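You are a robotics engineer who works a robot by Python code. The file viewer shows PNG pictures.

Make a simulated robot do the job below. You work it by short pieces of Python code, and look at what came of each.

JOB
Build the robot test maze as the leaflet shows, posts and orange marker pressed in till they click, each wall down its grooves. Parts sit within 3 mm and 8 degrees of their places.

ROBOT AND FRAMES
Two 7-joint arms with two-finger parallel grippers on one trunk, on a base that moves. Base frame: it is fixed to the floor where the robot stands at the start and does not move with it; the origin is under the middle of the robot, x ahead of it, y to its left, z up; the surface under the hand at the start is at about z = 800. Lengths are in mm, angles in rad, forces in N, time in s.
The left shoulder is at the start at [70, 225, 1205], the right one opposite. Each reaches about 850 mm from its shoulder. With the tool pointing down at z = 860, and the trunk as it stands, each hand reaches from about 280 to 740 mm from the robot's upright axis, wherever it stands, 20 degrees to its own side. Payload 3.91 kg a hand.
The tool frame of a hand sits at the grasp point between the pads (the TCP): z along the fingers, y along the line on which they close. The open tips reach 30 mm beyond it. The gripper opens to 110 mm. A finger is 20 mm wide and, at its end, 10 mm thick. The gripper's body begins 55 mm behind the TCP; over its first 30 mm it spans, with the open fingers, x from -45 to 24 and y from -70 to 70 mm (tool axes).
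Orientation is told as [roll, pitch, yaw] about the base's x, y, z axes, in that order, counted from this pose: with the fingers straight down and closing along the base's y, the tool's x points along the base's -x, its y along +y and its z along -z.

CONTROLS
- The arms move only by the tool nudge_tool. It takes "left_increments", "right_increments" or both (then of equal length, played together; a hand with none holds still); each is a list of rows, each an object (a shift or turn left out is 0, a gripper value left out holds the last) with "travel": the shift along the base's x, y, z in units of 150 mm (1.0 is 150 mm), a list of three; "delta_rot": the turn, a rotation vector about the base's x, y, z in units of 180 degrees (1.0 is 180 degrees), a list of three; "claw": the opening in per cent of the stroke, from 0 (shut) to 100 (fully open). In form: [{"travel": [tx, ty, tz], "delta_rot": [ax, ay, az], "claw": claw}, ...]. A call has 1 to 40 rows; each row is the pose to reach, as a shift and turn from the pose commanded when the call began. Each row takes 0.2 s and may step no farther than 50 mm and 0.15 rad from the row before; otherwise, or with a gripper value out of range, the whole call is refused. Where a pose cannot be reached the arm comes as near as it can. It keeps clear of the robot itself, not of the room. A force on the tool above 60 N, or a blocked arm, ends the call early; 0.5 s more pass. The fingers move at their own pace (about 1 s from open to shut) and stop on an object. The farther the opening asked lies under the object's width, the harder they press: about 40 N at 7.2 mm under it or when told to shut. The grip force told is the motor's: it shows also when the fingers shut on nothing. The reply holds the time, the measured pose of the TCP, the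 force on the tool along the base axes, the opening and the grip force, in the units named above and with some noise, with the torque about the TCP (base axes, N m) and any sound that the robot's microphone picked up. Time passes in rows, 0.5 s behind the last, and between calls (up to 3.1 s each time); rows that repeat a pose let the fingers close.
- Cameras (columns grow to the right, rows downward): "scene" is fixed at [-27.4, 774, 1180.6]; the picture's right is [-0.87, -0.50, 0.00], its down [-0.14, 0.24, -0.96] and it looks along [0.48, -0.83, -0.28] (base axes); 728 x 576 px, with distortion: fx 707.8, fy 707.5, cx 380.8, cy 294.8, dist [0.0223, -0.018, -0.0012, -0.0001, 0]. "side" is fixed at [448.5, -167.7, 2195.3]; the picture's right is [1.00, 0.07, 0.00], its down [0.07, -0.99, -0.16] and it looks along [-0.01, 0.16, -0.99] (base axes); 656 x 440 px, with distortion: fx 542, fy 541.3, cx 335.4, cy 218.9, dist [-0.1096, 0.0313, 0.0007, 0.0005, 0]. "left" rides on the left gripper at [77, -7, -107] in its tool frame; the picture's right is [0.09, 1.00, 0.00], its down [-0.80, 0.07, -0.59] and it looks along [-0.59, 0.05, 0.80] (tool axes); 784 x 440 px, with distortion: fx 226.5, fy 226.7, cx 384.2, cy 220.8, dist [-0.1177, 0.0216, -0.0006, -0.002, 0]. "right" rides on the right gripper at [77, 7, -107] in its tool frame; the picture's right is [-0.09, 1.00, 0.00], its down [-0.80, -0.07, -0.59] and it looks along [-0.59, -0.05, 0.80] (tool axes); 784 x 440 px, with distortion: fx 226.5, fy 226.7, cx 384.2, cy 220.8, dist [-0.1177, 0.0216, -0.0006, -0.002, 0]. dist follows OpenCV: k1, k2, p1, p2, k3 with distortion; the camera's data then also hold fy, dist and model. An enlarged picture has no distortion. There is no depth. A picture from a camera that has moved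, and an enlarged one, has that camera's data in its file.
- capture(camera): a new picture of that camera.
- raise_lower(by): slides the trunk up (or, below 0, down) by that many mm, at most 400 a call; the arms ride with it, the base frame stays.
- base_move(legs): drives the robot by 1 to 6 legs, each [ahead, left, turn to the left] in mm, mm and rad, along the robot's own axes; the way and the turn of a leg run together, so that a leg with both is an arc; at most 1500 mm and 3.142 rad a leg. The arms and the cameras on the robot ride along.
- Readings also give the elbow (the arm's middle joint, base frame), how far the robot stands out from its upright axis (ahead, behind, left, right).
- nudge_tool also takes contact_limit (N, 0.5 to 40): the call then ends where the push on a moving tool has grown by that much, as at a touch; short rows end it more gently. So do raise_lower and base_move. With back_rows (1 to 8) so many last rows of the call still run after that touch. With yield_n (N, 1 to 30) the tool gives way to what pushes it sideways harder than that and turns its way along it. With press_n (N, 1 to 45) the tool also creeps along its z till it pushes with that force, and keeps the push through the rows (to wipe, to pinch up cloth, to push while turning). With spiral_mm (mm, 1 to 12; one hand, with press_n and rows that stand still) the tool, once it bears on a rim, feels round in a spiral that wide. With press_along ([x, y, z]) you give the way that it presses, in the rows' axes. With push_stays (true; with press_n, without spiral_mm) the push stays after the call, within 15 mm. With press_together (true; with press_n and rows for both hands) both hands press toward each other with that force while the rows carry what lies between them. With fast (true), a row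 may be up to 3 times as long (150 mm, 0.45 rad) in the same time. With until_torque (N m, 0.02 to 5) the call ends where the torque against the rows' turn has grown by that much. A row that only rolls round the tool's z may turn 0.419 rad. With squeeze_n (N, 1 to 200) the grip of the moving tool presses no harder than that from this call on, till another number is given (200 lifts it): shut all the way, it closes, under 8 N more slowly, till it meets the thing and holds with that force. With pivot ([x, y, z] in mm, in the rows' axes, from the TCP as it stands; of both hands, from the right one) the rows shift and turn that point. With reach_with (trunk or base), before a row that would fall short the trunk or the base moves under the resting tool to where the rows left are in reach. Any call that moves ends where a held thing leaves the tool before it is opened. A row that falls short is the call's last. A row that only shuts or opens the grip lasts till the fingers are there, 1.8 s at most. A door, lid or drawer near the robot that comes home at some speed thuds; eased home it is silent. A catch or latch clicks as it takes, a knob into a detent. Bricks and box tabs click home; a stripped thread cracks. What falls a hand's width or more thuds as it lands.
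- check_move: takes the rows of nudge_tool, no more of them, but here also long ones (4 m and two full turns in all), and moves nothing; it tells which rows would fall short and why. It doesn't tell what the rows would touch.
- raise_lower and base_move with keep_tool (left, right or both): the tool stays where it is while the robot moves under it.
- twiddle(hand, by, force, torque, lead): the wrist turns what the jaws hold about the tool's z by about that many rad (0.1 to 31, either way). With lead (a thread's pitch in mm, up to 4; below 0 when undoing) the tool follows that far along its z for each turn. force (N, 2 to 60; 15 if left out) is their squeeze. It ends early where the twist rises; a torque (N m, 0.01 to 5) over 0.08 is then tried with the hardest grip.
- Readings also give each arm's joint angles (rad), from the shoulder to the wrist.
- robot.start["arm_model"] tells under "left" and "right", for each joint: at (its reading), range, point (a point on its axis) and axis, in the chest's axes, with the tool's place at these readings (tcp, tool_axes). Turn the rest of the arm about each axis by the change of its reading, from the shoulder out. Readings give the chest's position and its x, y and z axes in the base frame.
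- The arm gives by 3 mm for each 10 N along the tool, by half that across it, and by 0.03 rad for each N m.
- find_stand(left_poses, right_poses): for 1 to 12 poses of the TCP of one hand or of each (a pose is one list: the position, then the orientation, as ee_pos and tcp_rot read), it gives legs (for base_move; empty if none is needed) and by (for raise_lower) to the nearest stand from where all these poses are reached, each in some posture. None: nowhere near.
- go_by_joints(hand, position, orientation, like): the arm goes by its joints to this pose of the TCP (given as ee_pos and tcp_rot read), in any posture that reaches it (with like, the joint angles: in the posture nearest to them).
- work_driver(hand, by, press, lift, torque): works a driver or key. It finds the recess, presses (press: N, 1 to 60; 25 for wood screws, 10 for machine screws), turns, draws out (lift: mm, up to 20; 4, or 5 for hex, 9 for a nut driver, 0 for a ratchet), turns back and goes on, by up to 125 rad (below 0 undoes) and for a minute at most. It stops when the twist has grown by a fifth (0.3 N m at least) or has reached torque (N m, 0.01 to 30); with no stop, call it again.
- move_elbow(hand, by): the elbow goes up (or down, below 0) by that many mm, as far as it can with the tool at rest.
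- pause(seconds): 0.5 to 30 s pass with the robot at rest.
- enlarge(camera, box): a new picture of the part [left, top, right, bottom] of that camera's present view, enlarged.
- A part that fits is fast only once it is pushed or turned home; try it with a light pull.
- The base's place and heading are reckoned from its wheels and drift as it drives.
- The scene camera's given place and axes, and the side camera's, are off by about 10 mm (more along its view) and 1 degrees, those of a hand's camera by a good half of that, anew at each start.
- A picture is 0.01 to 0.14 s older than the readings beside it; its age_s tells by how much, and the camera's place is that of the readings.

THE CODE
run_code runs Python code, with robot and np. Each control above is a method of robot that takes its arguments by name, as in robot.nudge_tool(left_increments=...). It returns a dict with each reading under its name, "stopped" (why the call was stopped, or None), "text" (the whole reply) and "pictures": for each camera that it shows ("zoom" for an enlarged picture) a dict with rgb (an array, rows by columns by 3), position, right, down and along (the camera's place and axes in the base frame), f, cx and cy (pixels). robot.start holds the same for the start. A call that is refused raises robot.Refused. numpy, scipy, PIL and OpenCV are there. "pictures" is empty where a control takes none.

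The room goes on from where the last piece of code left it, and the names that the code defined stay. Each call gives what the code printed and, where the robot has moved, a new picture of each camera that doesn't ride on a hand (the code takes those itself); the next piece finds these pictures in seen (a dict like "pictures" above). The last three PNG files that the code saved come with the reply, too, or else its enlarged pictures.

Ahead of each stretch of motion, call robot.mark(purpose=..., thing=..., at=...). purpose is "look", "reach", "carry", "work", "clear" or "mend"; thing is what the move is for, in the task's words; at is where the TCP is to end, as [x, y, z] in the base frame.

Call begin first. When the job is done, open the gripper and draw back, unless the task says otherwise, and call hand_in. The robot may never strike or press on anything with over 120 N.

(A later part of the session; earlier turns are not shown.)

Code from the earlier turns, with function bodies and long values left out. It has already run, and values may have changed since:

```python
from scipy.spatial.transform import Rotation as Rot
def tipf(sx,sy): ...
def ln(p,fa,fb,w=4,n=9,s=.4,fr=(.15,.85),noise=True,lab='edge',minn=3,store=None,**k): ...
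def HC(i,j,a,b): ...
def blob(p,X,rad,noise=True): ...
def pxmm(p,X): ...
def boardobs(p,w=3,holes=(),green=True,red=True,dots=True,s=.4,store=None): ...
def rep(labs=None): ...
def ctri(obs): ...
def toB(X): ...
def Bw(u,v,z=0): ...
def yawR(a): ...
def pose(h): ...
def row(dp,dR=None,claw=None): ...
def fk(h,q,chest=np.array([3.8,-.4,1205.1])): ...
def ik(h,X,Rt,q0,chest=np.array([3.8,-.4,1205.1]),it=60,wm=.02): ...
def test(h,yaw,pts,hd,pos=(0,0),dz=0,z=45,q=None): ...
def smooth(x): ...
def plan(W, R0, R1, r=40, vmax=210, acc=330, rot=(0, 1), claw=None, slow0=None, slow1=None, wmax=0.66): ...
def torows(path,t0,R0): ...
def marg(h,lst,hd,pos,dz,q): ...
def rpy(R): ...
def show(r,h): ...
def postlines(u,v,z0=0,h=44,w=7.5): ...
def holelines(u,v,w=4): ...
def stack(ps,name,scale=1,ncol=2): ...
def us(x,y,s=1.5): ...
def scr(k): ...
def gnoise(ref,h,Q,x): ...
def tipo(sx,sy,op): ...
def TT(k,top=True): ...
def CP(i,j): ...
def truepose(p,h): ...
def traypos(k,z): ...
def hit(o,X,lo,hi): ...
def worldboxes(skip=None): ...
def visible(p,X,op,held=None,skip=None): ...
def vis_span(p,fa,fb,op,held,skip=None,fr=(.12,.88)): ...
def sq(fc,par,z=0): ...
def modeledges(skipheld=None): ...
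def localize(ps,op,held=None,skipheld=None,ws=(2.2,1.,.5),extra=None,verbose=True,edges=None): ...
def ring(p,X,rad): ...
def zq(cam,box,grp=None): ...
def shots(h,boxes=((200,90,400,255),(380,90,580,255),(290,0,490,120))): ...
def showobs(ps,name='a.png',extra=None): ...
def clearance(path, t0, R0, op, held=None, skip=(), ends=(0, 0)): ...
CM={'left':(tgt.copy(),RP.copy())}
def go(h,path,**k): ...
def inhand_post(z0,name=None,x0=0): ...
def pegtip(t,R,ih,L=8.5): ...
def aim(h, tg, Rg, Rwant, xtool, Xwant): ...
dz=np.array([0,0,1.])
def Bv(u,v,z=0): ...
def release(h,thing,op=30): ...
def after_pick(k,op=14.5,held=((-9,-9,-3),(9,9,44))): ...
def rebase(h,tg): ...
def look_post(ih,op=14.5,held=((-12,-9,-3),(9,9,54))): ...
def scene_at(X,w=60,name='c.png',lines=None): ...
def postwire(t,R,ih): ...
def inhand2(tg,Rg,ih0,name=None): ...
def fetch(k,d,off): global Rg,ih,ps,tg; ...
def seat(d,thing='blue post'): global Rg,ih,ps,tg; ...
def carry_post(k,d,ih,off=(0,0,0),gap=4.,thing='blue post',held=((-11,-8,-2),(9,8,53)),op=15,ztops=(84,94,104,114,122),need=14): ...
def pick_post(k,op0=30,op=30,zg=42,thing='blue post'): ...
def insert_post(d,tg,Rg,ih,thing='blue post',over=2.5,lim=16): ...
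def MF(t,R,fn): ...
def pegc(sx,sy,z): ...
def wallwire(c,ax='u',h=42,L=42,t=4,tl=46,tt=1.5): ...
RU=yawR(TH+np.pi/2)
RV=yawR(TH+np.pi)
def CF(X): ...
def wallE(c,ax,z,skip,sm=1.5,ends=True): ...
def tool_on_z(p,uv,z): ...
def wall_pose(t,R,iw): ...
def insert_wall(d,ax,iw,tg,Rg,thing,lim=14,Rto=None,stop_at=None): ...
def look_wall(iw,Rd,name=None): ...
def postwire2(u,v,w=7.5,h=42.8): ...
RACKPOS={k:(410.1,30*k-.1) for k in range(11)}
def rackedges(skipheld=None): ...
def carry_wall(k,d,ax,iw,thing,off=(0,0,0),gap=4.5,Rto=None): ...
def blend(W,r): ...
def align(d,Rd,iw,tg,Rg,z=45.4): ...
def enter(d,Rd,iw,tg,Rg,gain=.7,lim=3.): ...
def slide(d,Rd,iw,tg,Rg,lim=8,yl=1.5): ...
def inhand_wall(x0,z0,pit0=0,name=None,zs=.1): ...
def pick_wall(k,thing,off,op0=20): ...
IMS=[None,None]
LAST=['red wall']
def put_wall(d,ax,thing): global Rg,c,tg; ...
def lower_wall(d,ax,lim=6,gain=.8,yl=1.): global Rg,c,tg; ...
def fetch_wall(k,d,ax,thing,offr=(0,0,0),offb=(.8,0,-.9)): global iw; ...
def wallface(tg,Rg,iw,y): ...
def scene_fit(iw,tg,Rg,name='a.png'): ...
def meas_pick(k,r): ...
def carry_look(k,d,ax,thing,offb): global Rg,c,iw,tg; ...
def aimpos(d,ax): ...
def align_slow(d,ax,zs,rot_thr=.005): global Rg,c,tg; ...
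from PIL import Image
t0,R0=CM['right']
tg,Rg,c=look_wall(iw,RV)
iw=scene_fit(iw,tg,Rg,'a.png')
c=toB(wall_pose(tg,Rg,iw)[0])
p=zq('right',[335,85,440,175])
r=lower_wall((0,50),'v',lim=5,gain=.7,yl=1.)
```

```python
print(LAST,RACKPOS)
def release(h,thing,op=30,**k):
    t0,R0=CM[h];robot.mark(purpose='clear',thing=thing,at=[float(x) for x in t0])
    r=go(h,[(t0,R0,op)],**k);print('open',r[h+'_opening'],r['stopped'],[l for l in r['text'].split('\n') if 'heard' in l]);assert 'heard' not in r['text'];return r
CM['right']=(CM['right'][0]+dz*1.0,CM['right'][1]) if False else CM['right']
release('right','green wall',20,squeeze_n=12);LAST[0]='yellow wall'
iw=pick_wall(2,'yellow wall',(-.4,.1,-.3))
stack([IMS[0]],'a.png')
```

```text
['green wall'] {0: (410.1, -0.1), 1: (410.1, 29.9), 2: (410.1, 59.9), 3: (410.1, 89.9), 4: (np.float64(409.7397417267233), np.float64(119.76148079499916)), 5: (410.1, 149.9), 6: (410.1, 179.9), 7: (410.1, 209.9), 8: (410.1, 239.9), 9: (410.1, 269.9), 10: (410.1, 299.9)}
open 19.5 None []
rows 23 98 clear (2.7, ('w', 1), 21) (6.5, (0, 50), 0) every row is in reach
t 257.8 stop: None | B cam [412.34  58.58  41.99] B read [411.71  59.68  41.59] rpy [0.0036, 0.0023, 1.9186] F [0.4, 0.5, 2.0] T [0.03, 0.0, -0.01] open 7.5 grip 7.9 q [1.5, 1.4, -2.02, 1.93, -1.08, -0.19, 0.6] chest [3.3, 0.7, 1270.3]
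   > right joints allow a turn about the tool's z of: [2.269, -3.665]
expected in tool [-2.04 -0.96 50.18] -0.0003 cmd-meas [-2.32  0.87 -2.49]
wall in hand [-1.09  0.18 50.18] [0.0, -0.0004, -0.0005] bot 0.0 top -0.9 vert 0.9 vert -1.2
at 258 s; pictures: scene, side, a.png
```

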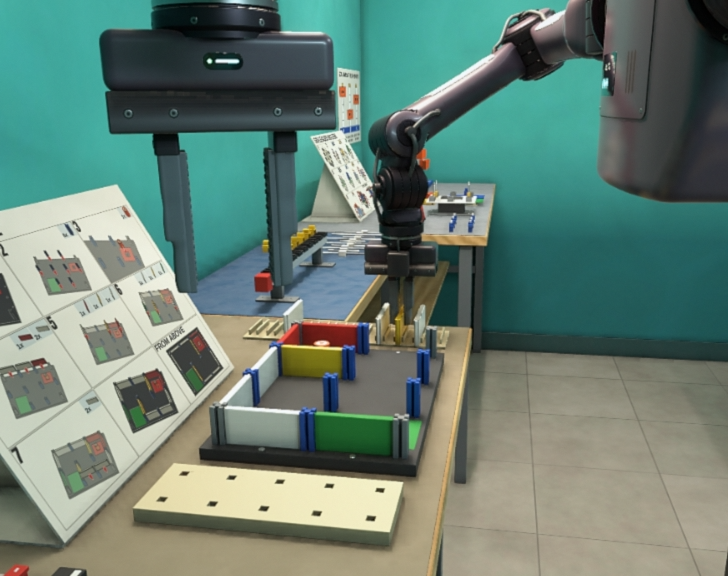

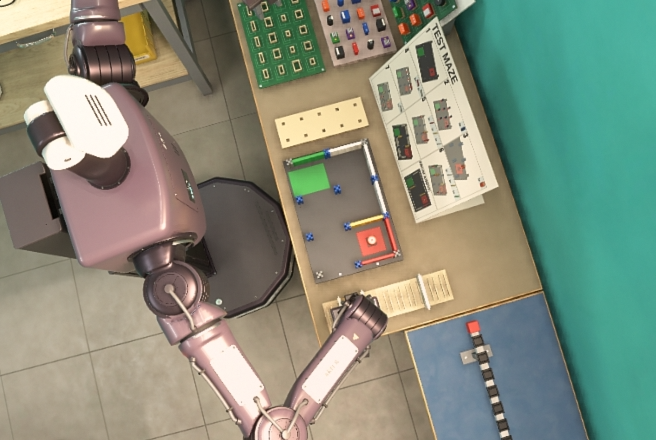

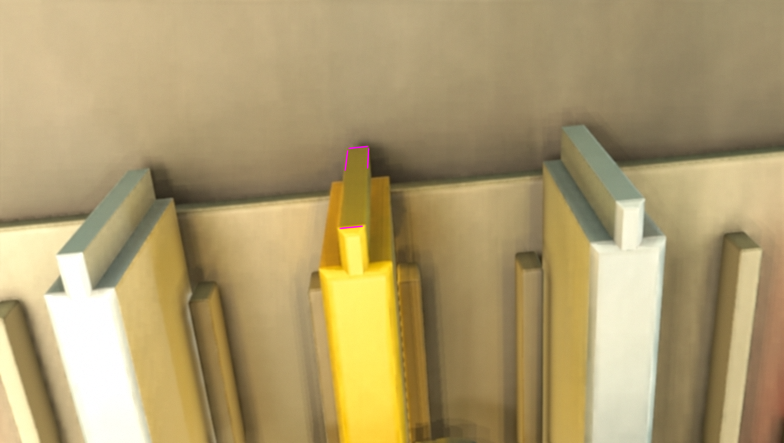

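```python
carry_look(2,(100,50),'v','yellow wall',(.4,1.1,-2))
```

```text
rows 21 zb 64 clear (12.9, (100, 100), 15) (2.1, (100, 100), 20) every row is in reach
t 262.4 stop: None | B cam [98.88 52.12 99.2 ] B read [99.94 51.26 99.89] rpy [-0.0001, 0.0025, -2.7982] F [-0.4, -0.9, 0.9] T [-0.02, 0.01, 0.04] open 7.4 grip 9.0 q [1.62, 0.46, -1.94, 1.96, -1.23, -0.1, 0.02] chest [3.0, 4.1, 1269.7]
   > right joints allow a turn about the tool's z of: [2.967, -3.316]
loc 96 of 96 rms 0.4 g [-0.19 -0.48  0.06] [0.0012, 0.0023, -0.0008] true B [99.01 51.59 99.41] rpy [-0.002, 0.0007, -2.799]
wall [99.09 50.54 49.23] [0.002, 0.0004, -0.0007] cmd-true [ 1.21  0.59 -2.63]
scene fit [-1.31  0.18 51.26] [0.0002, 0.0001, -0.0006] b1 -0.5 b2 -1.0 t1 0.6 t2 1.0 bot -0.1 e1 -0.2 e2 2.0
wall [99.09 50.32 48.15]
at 262 s; pictures: scene, side, b.png, a.png
```

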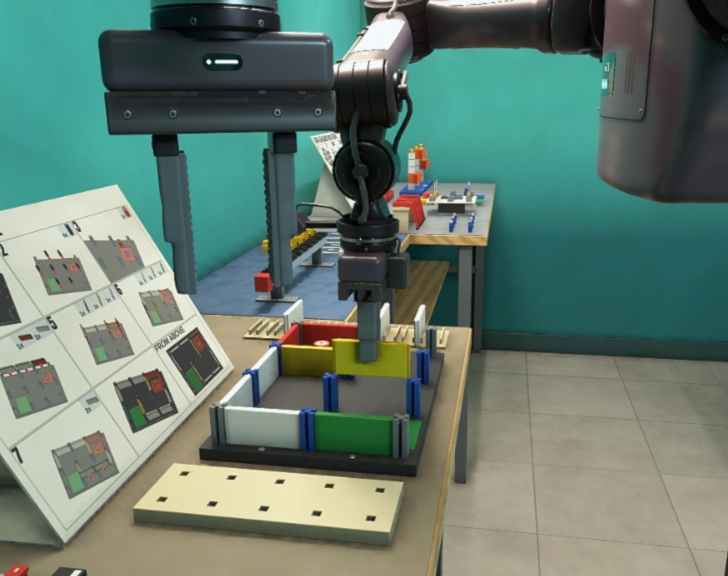

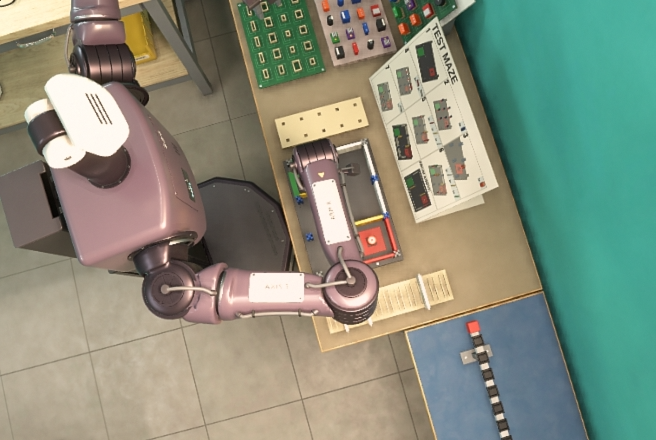

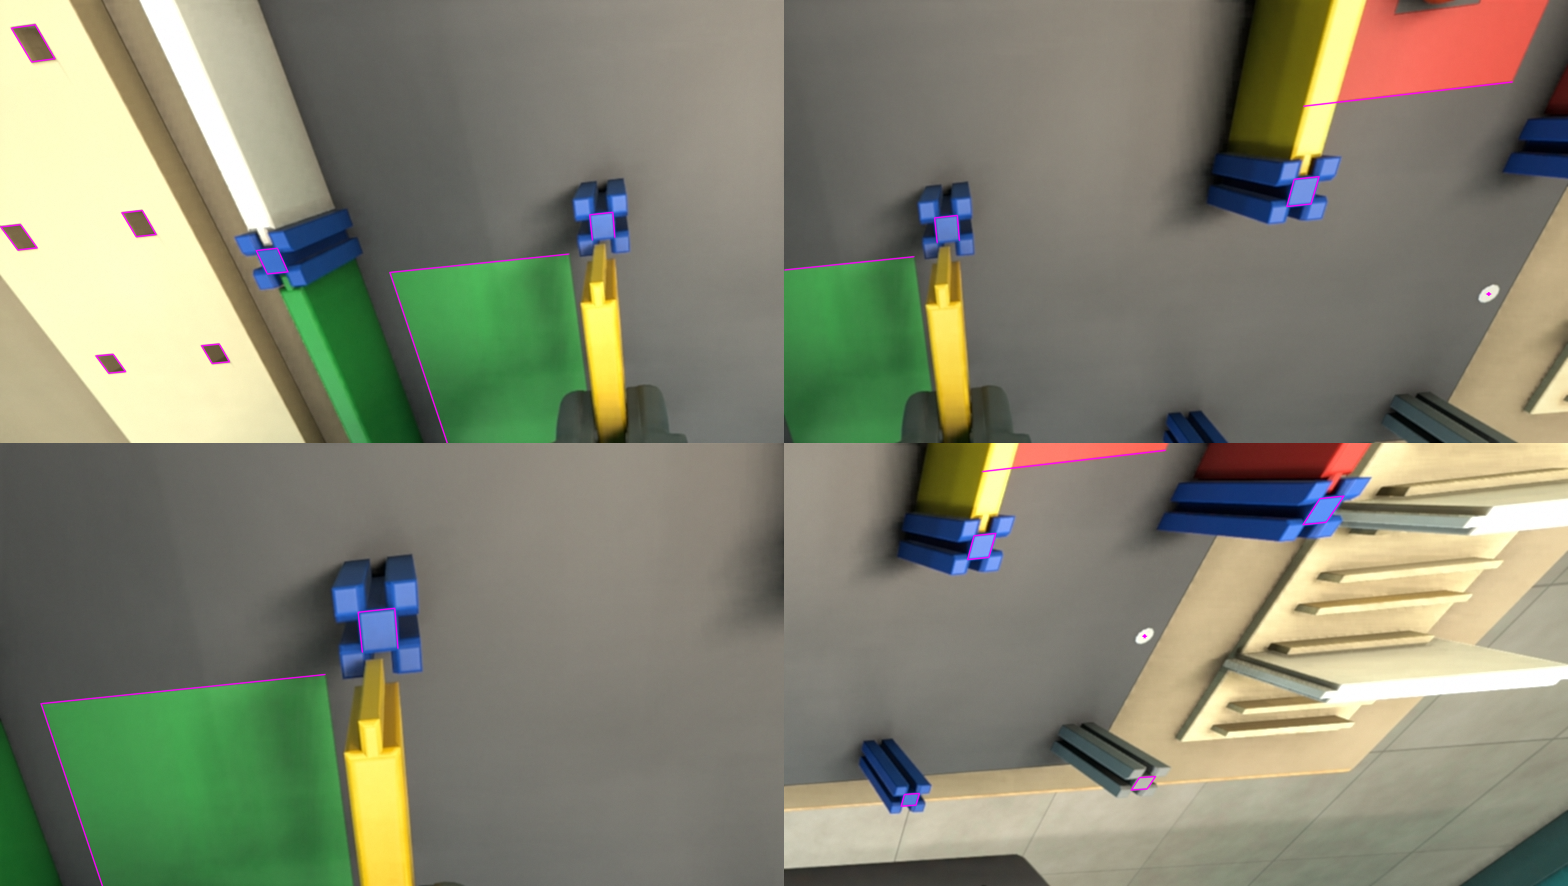

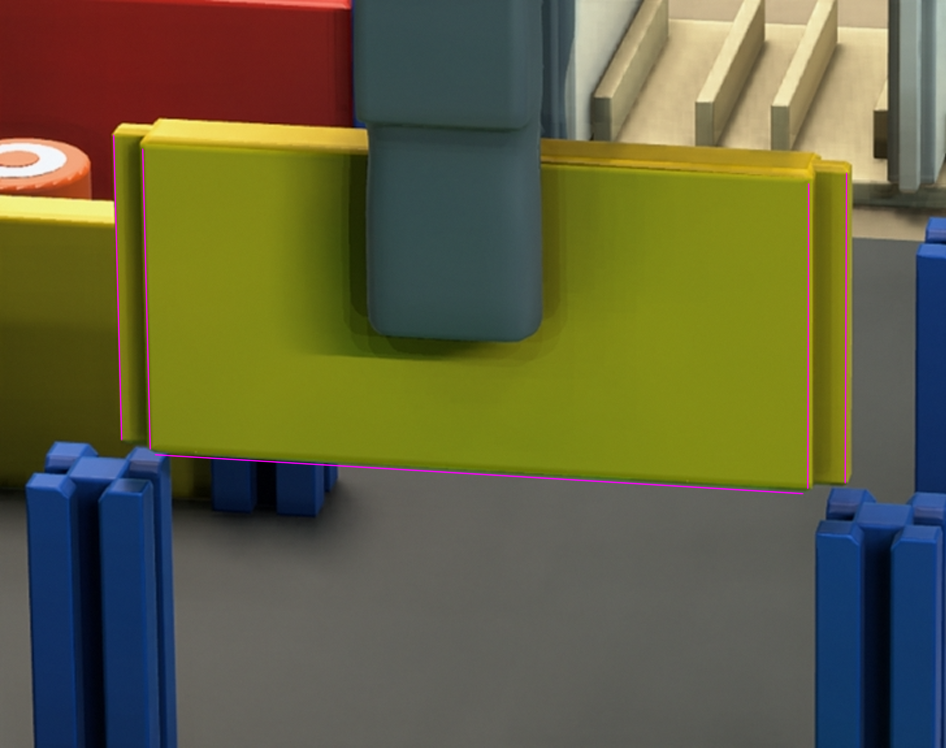

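```python
def near(d,ax,z=45.3,gain=.75,**k):
    global tg,Rg,c,iw
    Rd=RU if ax=='u' else RV;a=aimpos(d,ax);t0,R0=CM['right'];dv=Bv(gain*(a[0]-c[0]),gain*(a[1]-c[1]),0);h=z-c[2]
    r=go('right',[(t0+dv*.7+dz*h*.5,R0,None),(t0+dv+dz*h,R0,None)],**k);show(r,'right')
    tg,Rg,c=look_wall(iw,Rd)
    if ax=='v':
        iw=scene_fit(iw,tg,Rg,'a.png');c=toB(wall_pose(tg,Rg,iw)[0]);print('wall',c)
    p=zq('right',[335,85,440,175]);Image.fromarray(p['rgb']).save('b.png')
    assert r['stopped'] is None and 'heard' not in r['text'];return r
r=near((100,50),'v',45.6,squeeze_n=3)
```

```text
t 263.4 stop: None | B cam [100.85  52.26  97.31] B read [100.43  52.04  96.89] rpy [0.0026, 0.0008, -2.7998] F [-0.3, 0.0, -0.2] T [-0.01, 0.01, 0.0] open 7.6 grip 4.6 q [1.61, 0.46, -1.94, 1.96, -1.23, -0.1, 0.02] chest [2.9, 4.3, 1269.6]
   > right joints allow a turn about the tool's z of: [2.967, -3.316]
loc 97 of 97 rms 0.39 g [-0.53  0.24 -0.43] [0.0017, 0.0019, 0.0012] true B [100.29  51.7   96.99] rpy [0.0003, -0.0005, -2.7987]
wall [100.49  50.37  45.73] [-0.0003, 0.0003, -0.0003] cmd-true [ 0.61  0.36 -2.76]
scene fit [-1.34  0.18 51.24] [0.0003, -0.0002, -0.0007] b1 -0.4 b2 -1.0 t1 0.6 t2 0.8 bot -0.1 e1 -0.4 e2 1.8
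wall [100.49  50.34  45.75]
at 263 s; pictures: scene, side, a.png, b.png
```

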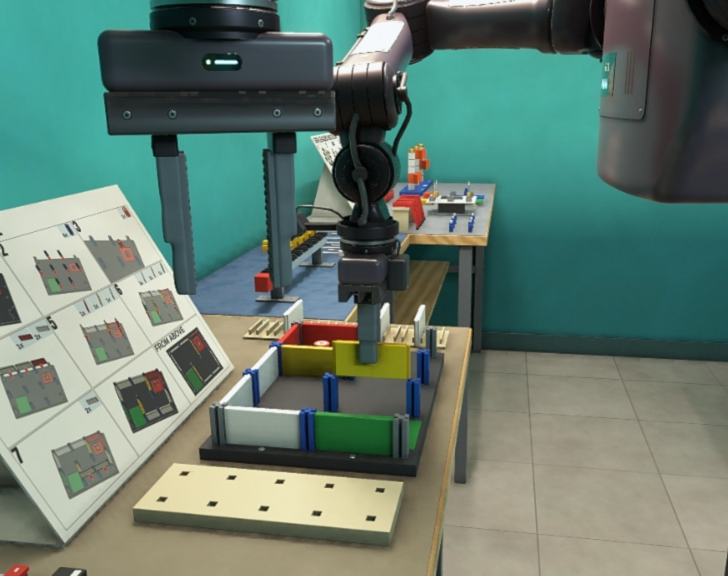

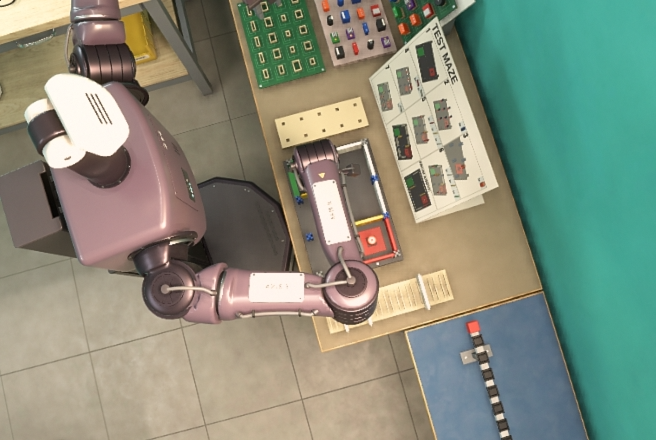

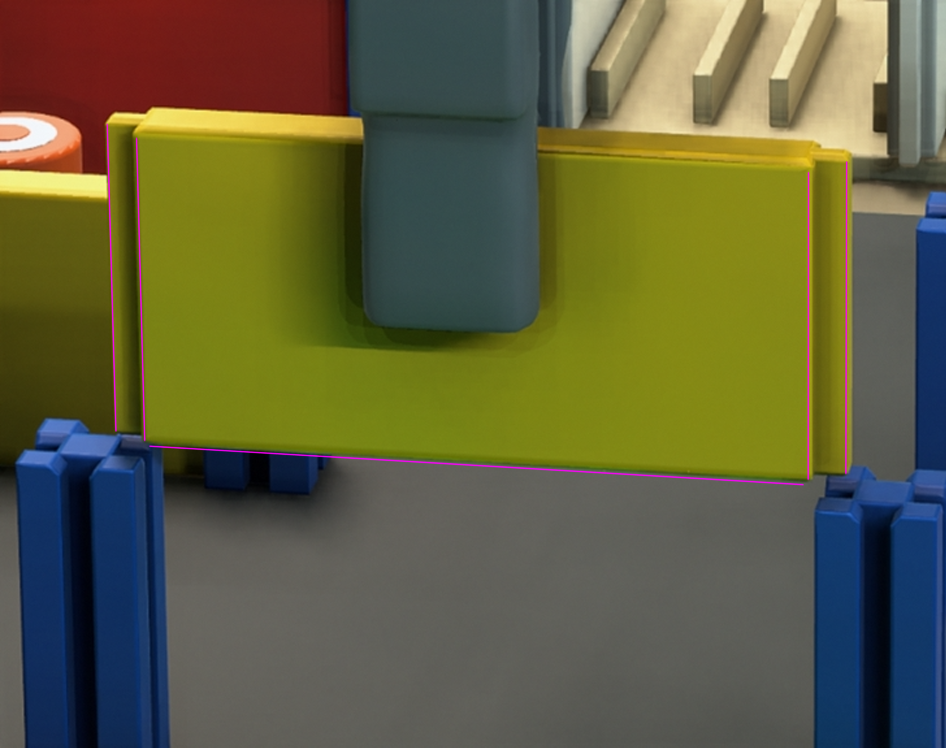

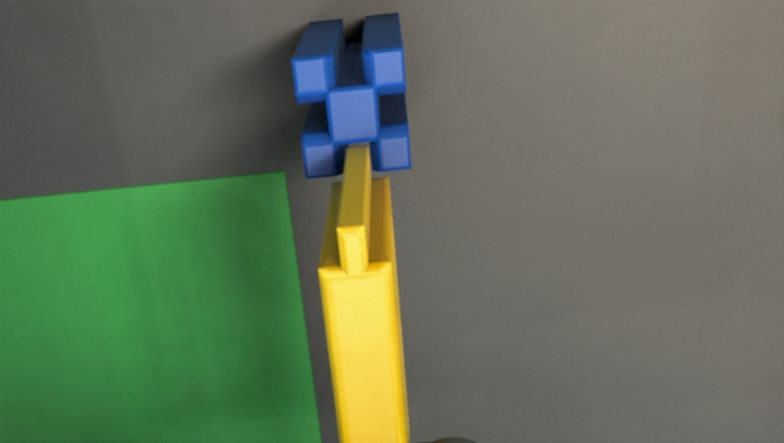

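```python
r=lower_wall((100,50),'v',lim=5,gain=.65,yl=1.)
```

```text
t 266.9 stop: None | B cam [100.88  53.08  51.65] B read [99.37 51.47 51.59] rpy [0.0025, 0.0003, -2.798] F [0.3, -0.1, 1.0] T [-0.01, 0.03, 0.0] open 7.6 grip 4.9 q [1.52, 0.43, -2.0, 1.88, -1.15, -0.18, -0.04] chest [2.8, 4.2, 1269.7]
   > right joints allow a turn about the tool's z of: [3.142, -3.142]
loc 70 of 70 rms 0.63 g [-1.86 -0.37 -0.84] [0.0019, 0.0025, -0.0003] true B [100.3   51.02  50.96] rpy [-0.0001, -0.0014, -2.7983]
wall [100.48  49.61  -0.28] [-0.0002, 0.0017, 0.0002] cmd-true [ 0.28  0.82 -3.68]
at 267 s; pictures: scene, side, c.png
```

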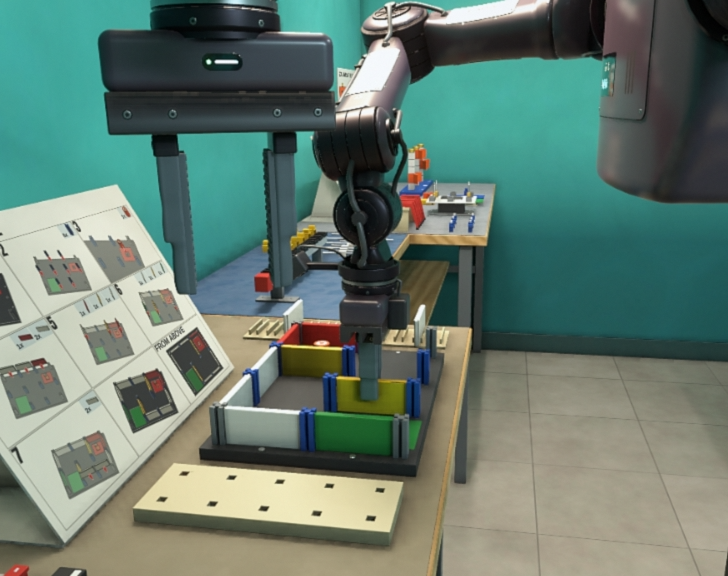

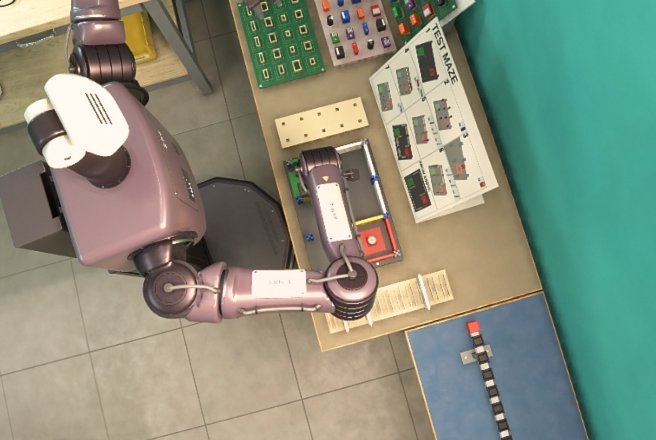

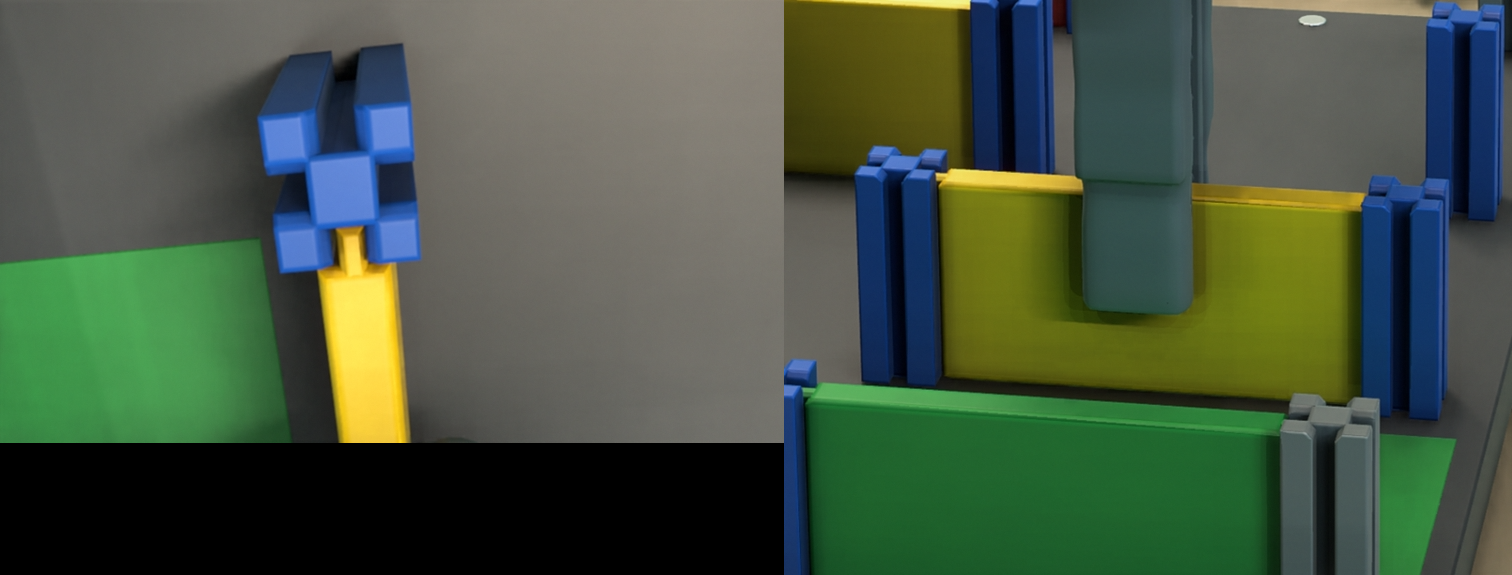

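```python
release('right','yellow wall',20,squeeze_n=12);LAST[0]='white wall'
iw=pick_wall(8,'white wall',(-1.1,.4,-1.3))
stack([IMS[0]],'a.png')
```

```text
open 19.6 None []
rows 23 98 clear (3.6, (100, 50), 2) (14.3, ('w', 8), 15) every row is in reach
t 274.5 stop: None | B cam [405.75 239.31  41.19] B read [407.74 239.65  40.99] rpy [0.0037, 0.0023, 1.918] F [0.4, 0.0, -0.4] T [-0.04, -0.01, 0.06] open 6.7 grip 30.1 q [1.49, 0.88, -1.97, 1.19, -1.12, 0.12, 0.45] chest [4.9, 2.8, 1267.2]
   > right joints allow a turn about the tool's z of: [2.793, -3.665]
expected in tool [ 3.24 -0.59 49.49] -0.0003 cmd-meas [ 2.26  0.82 -2.79]
wall in hand [ 1.98  0.22 49.49] [0.0, -0.0004, -0.0001] bot 0.0 top -0.8 vert 1.2 vert -1.8
at 274 s; pictures: scene, side, a.png
```

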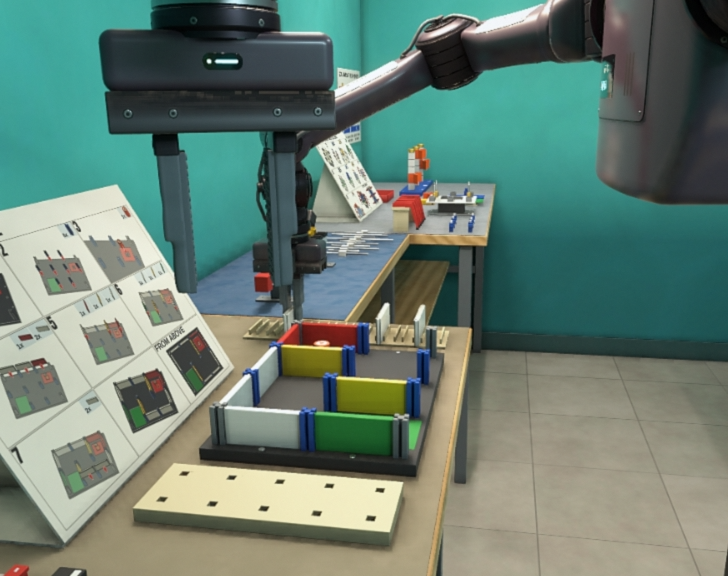

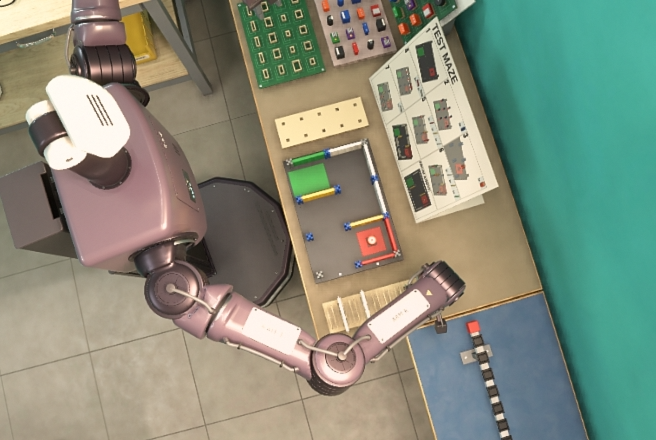

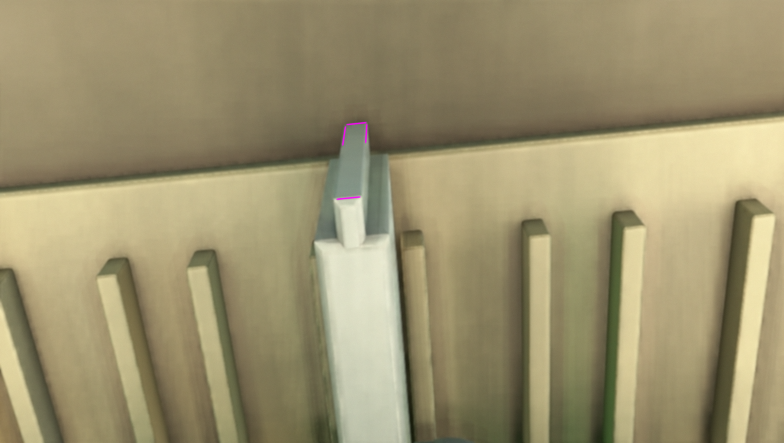

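```python
carry_look(8,(300,50),'v','white wall',(.5,.7,-2))
```

```text
rows 20 zb 64 clear (12.7, (300, 100), 14) (2.1, (300, 100), 19) every row is in reach
t 279.1 stop: None | B cam [300.79  47.37 101.03] B read [300.18  46.6  100.99] rpy [0.0004, -0.0032, -2.8016] F [-0.7, 0.4, -0.1] T [0.02, 0.01, 0.02] open 6.7 grip 30.2 q [1.67, 1.18, -2.05, 2.16, -1.23, -0.18, -0.51] chest [3.4, 1.2, 1273.2]
   > right joints allow a turn about the tool's z of: [3.491, -2.443]
loc 61 of 61 rms 0.42 g [-0.13  0.32 -1.71] [0.0017, 0.0016, -0.0004] true B [300.19  47.26  99.41] rpy [-0.0017, -0.0041, -2.802]
wall [300.34  49.04  49.91] [0.0001, 0.0048, -0.004] cmd-true [ 0.08  1.46 -3.32]
scene fit [ 1.93  0.24 49.66] [0.0002, -0.0005, -0.0002] b1 -0.4 b2 -1.4 t1 1.0 t2 0.8 bot -0.2 e1 0.5 e2 2.8
wall [300.36  48.99  49.74]
at 279 s; pictures: scene, side, b.png, a.png
```

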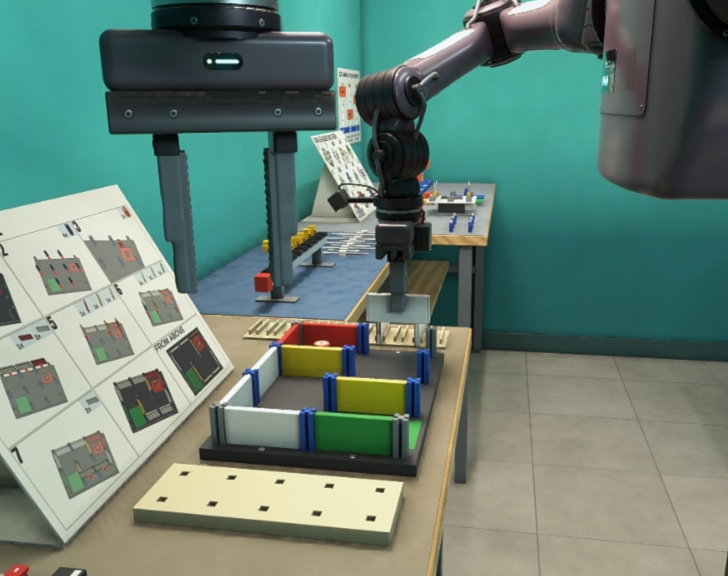

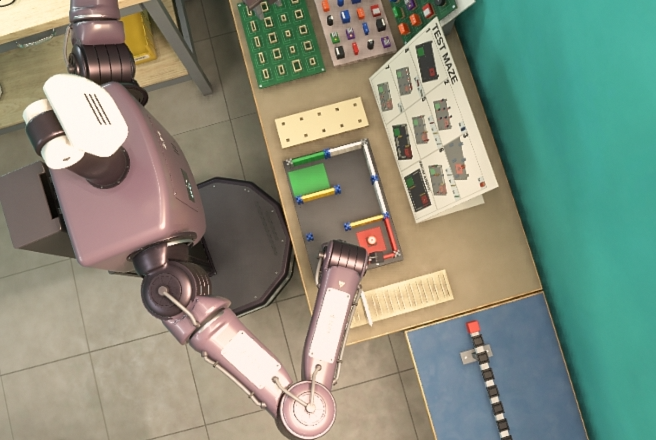

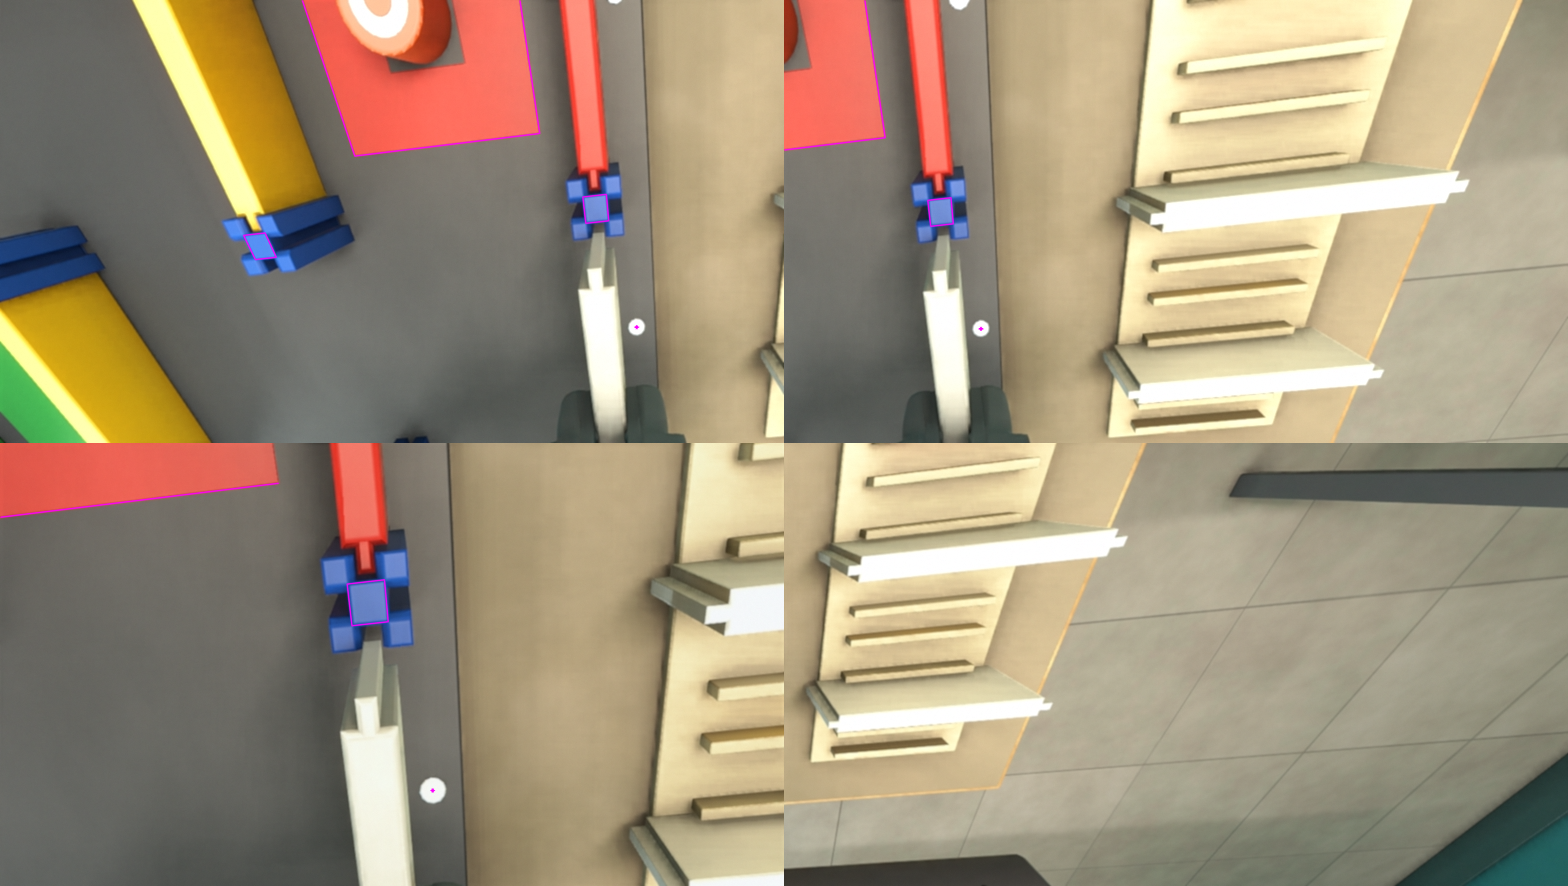

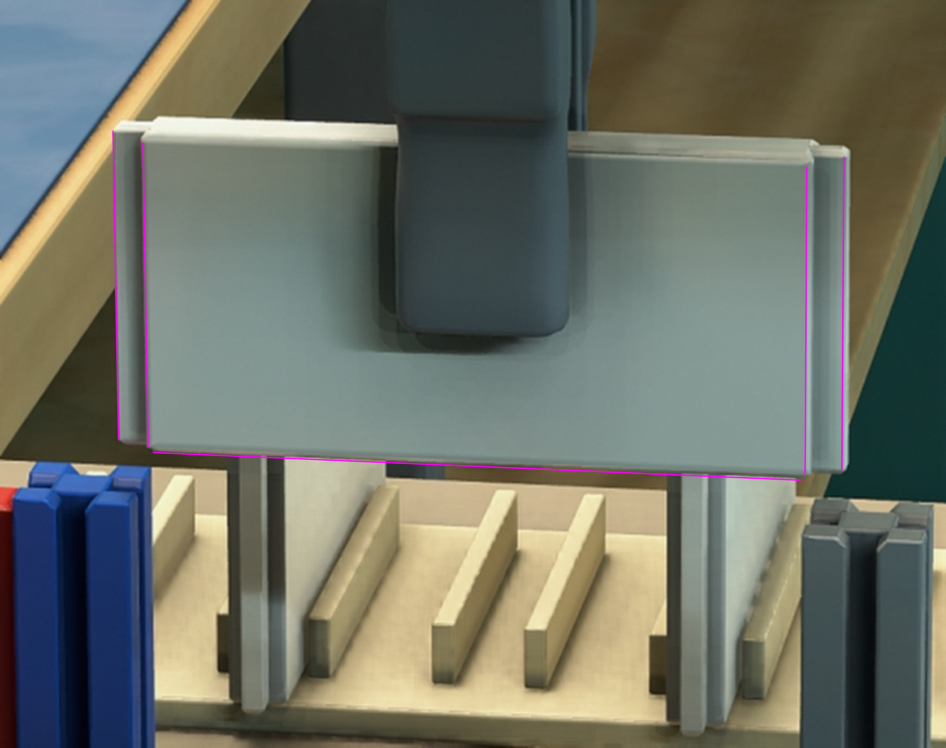

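```python
t0,R0=CM['right'];CM0=CM['right']
def near(d,ax,z=45.3,gain=.75,yaw=0,**k):
    global tg,Rg,c,iw
    Rd=RU if ax=='u' else RV;a=aimpos(d,ax);t0,R0=CM['right'];dv=Bv(gain*(a[0]-c[0]),gain*(a[1]-c[1]),0);h=z-c[2];R1=Rot.from_rotvec([0,0,yaw]).as_matrix()@R0
    r=go('right',[(t0+dv*.7+dz*h*.55,R1,None),(t0+dv+dz*h,R1,None)],**k);show(r,'right')
    tg,Rg,c=look_wall(iw,Rd)
    if ax=='v':
        iw=scene_fit(iw,tg,Rg,'a.png');c=toB(wall_pose(tg,Rg,iw)[0]);print('wall',c)
    p=zq('right',[335,85,440,175]);Image.fromarray(p['rgb']).save('b.png')
    assert r['stopped'] is None and 'heard' not in r['text'];return r
r=near((300,50),'v',45.9,gain=.7,yaw=.0025,squeeze_n=3)
```

```text
t 279.8 stop: None | B cam [300.61  49.28  95.87] B read [300.3   49.32  95.39] rpy [0.002, -0.0051, -2.7929] F [-1.1, -1.0, 0.6] T [0.0, -0.01, 0.02] open 6.7 grip 30.4 q [1.66, 1.17, -2.05, 2.15, -1.22, -0.18, -0.52] chest [3.6, 1.3, 1273.2]
   > right joints allow a turn about the tool's z of: [3.491, -2.443]
loc 61 of 61 rms 0.46 g [-0.83 -0.05 -0.75] [0.0032, 0.0016, -0.0009] true B [299.92  48.44  95.17] rpy [-0.0016, -0.0055, -2.7938]
wall [300.08  50.1   45.5 ] [-0.0004, 0.0063, 0.0042] cmd-true [ 0.1   1.09 -2.92]
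scene fit [ 1.93  0.24 49.68] [0.0003, -0.001, -0.0002] b1 -1.0 b2 -1.3 t1 1.3 t2 1.1 bot -0.0 e1 0.5
wall [300.08  50.09  45.48]
at 280 s; pictures: scene, side, a.png, b.png
```

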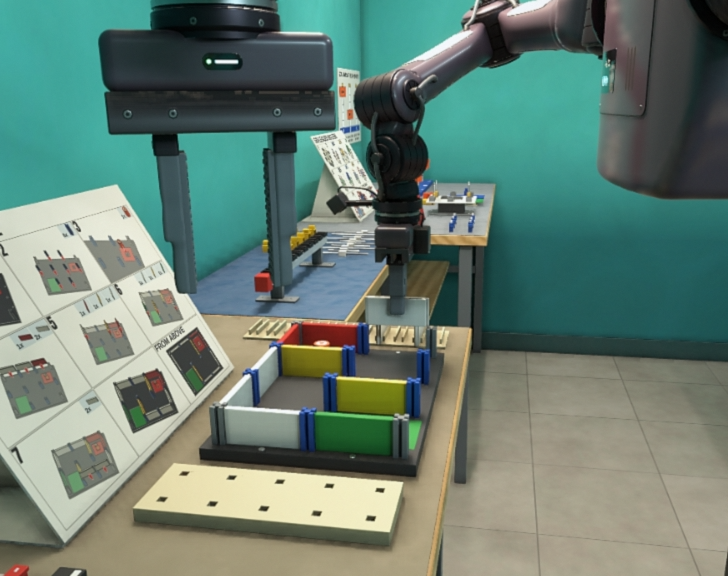

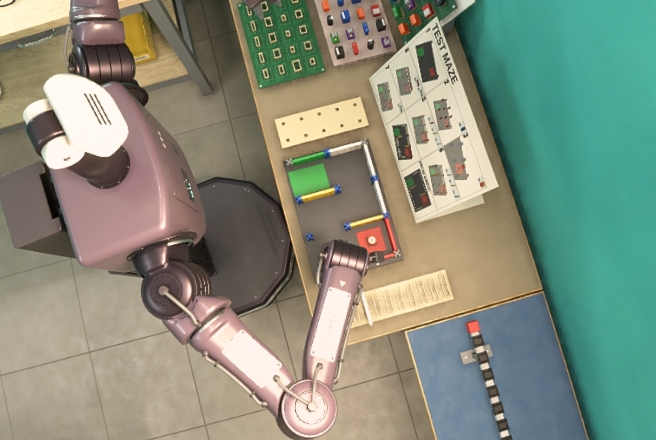

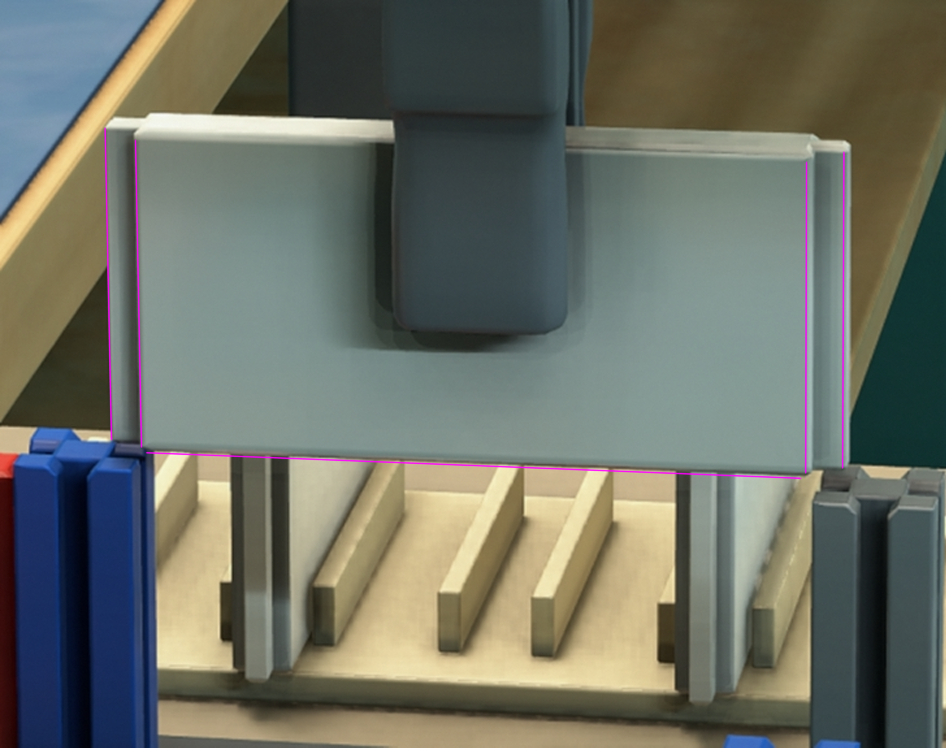

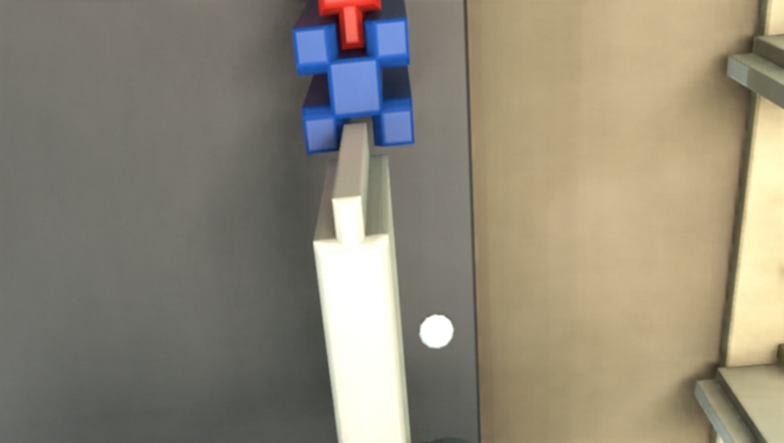

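```python
r=lower_wall((300,50),'v',lim=5,gain=.3,yl=1.)
```

```text
t 283.7 stop: stopped in row 16 (right hand): the force on the tool changed by as much as was asked; the commanded pose now lies on the row's line, as far along as the tool got | B cam [299.37  47.94  50.54] B read [299.93  48.28  50.89] rpy [0.0002, -0.0033, -2.7925] F [0.3, -0.2, -1.4] T [0.02, -0.02, -0.02] open 6.7 grip 30.1 q [1.55, 1.12, -2.08, 2.06, -1.1, -0.25, -0.58] chest [3.7, 1.3, 1273.1]
   > right joints allow a turn about the tool's z of: [3.665, -2.443]
   > stopped in row 16 (right hand): the force on the tool changed by as much as was asked; the commanded pose now lies on the row's line, as far along as the tool got
loc 31 of 31 rms 0.67 g [ 0.45 -0.48 -0.89] [0.0011, 0.0002, -0.0012] true B [299.76  48.24  49.64] rpy [-0.0009, -0.0031, -2.7937]
wall [299.95  50.01  -0.05] [-0.0003, 0.0043, 0.0043] cmd-true [ 0.24  1.27 -4.07]
at 284 s; pictures: scene, side, c.png
```

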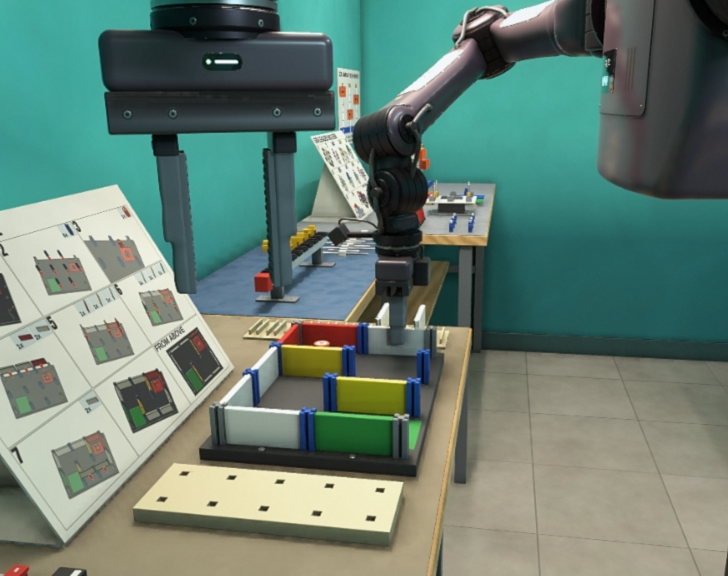

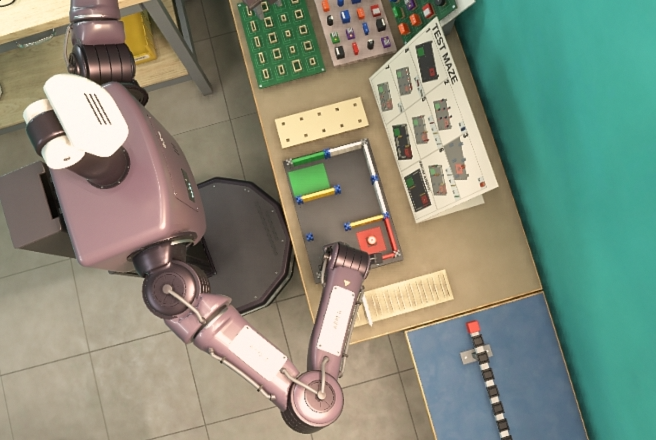

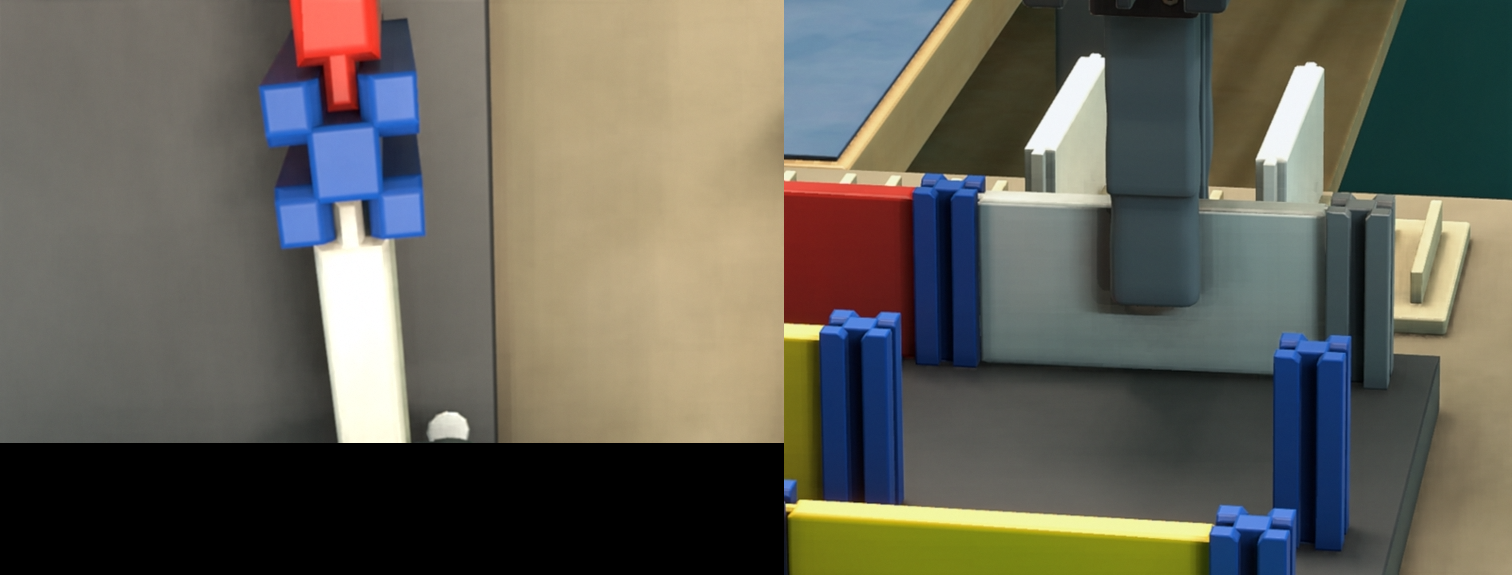

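```python
release('right','white wall',20,squeeze_n=6);LAST[0]='white wall'
iw=pick_wall(3,'white wall',(-.4,.5,-1.6))
stack([IMS[0]],'a.png')
p=zq('scene',[0,180,240,545]);Image.fromarray(p['rgb']).save('b.png')
p=zq('side',[370,20,510,230]);Image.fromarray(p['rgb']).save('c.png')
```

```text
open 19.7 None []
rows 20 98 clear (4.4, (300, 50), 2) (12.1, (300, 50), 0) every row is in reach
t 289.6 stop: None | B cam [410.77  88.28  42.14] B read [409.86  88.91  42.29] rpy [0.0036, -0.0061, 1.9166] F [0.8, -0.2, 0.4] T [0.02, -0.04, 0.0] open 7.6 grip 7.2 q [1.44, 1.32, -1.96, 1.82, -1.08, -0.15, 0.58] chest [4.5, 2.4, 1274.2]
   > right joints allow a turn about the tool's z of: [2.443, -3.665]
expected in tool [ 0.1  -1.49 50.61] 0.0081 cmd-meas [-0.61  1.81 -4.21]
wall in hand [ 1.01  0.1  50.61] [0.0, 0.008, -0.0011] bot 0.1 top -1.4 vert 1.5 vert -1.5
at 290 s; pictures: scene, side, a.png, b.png, c.png
```

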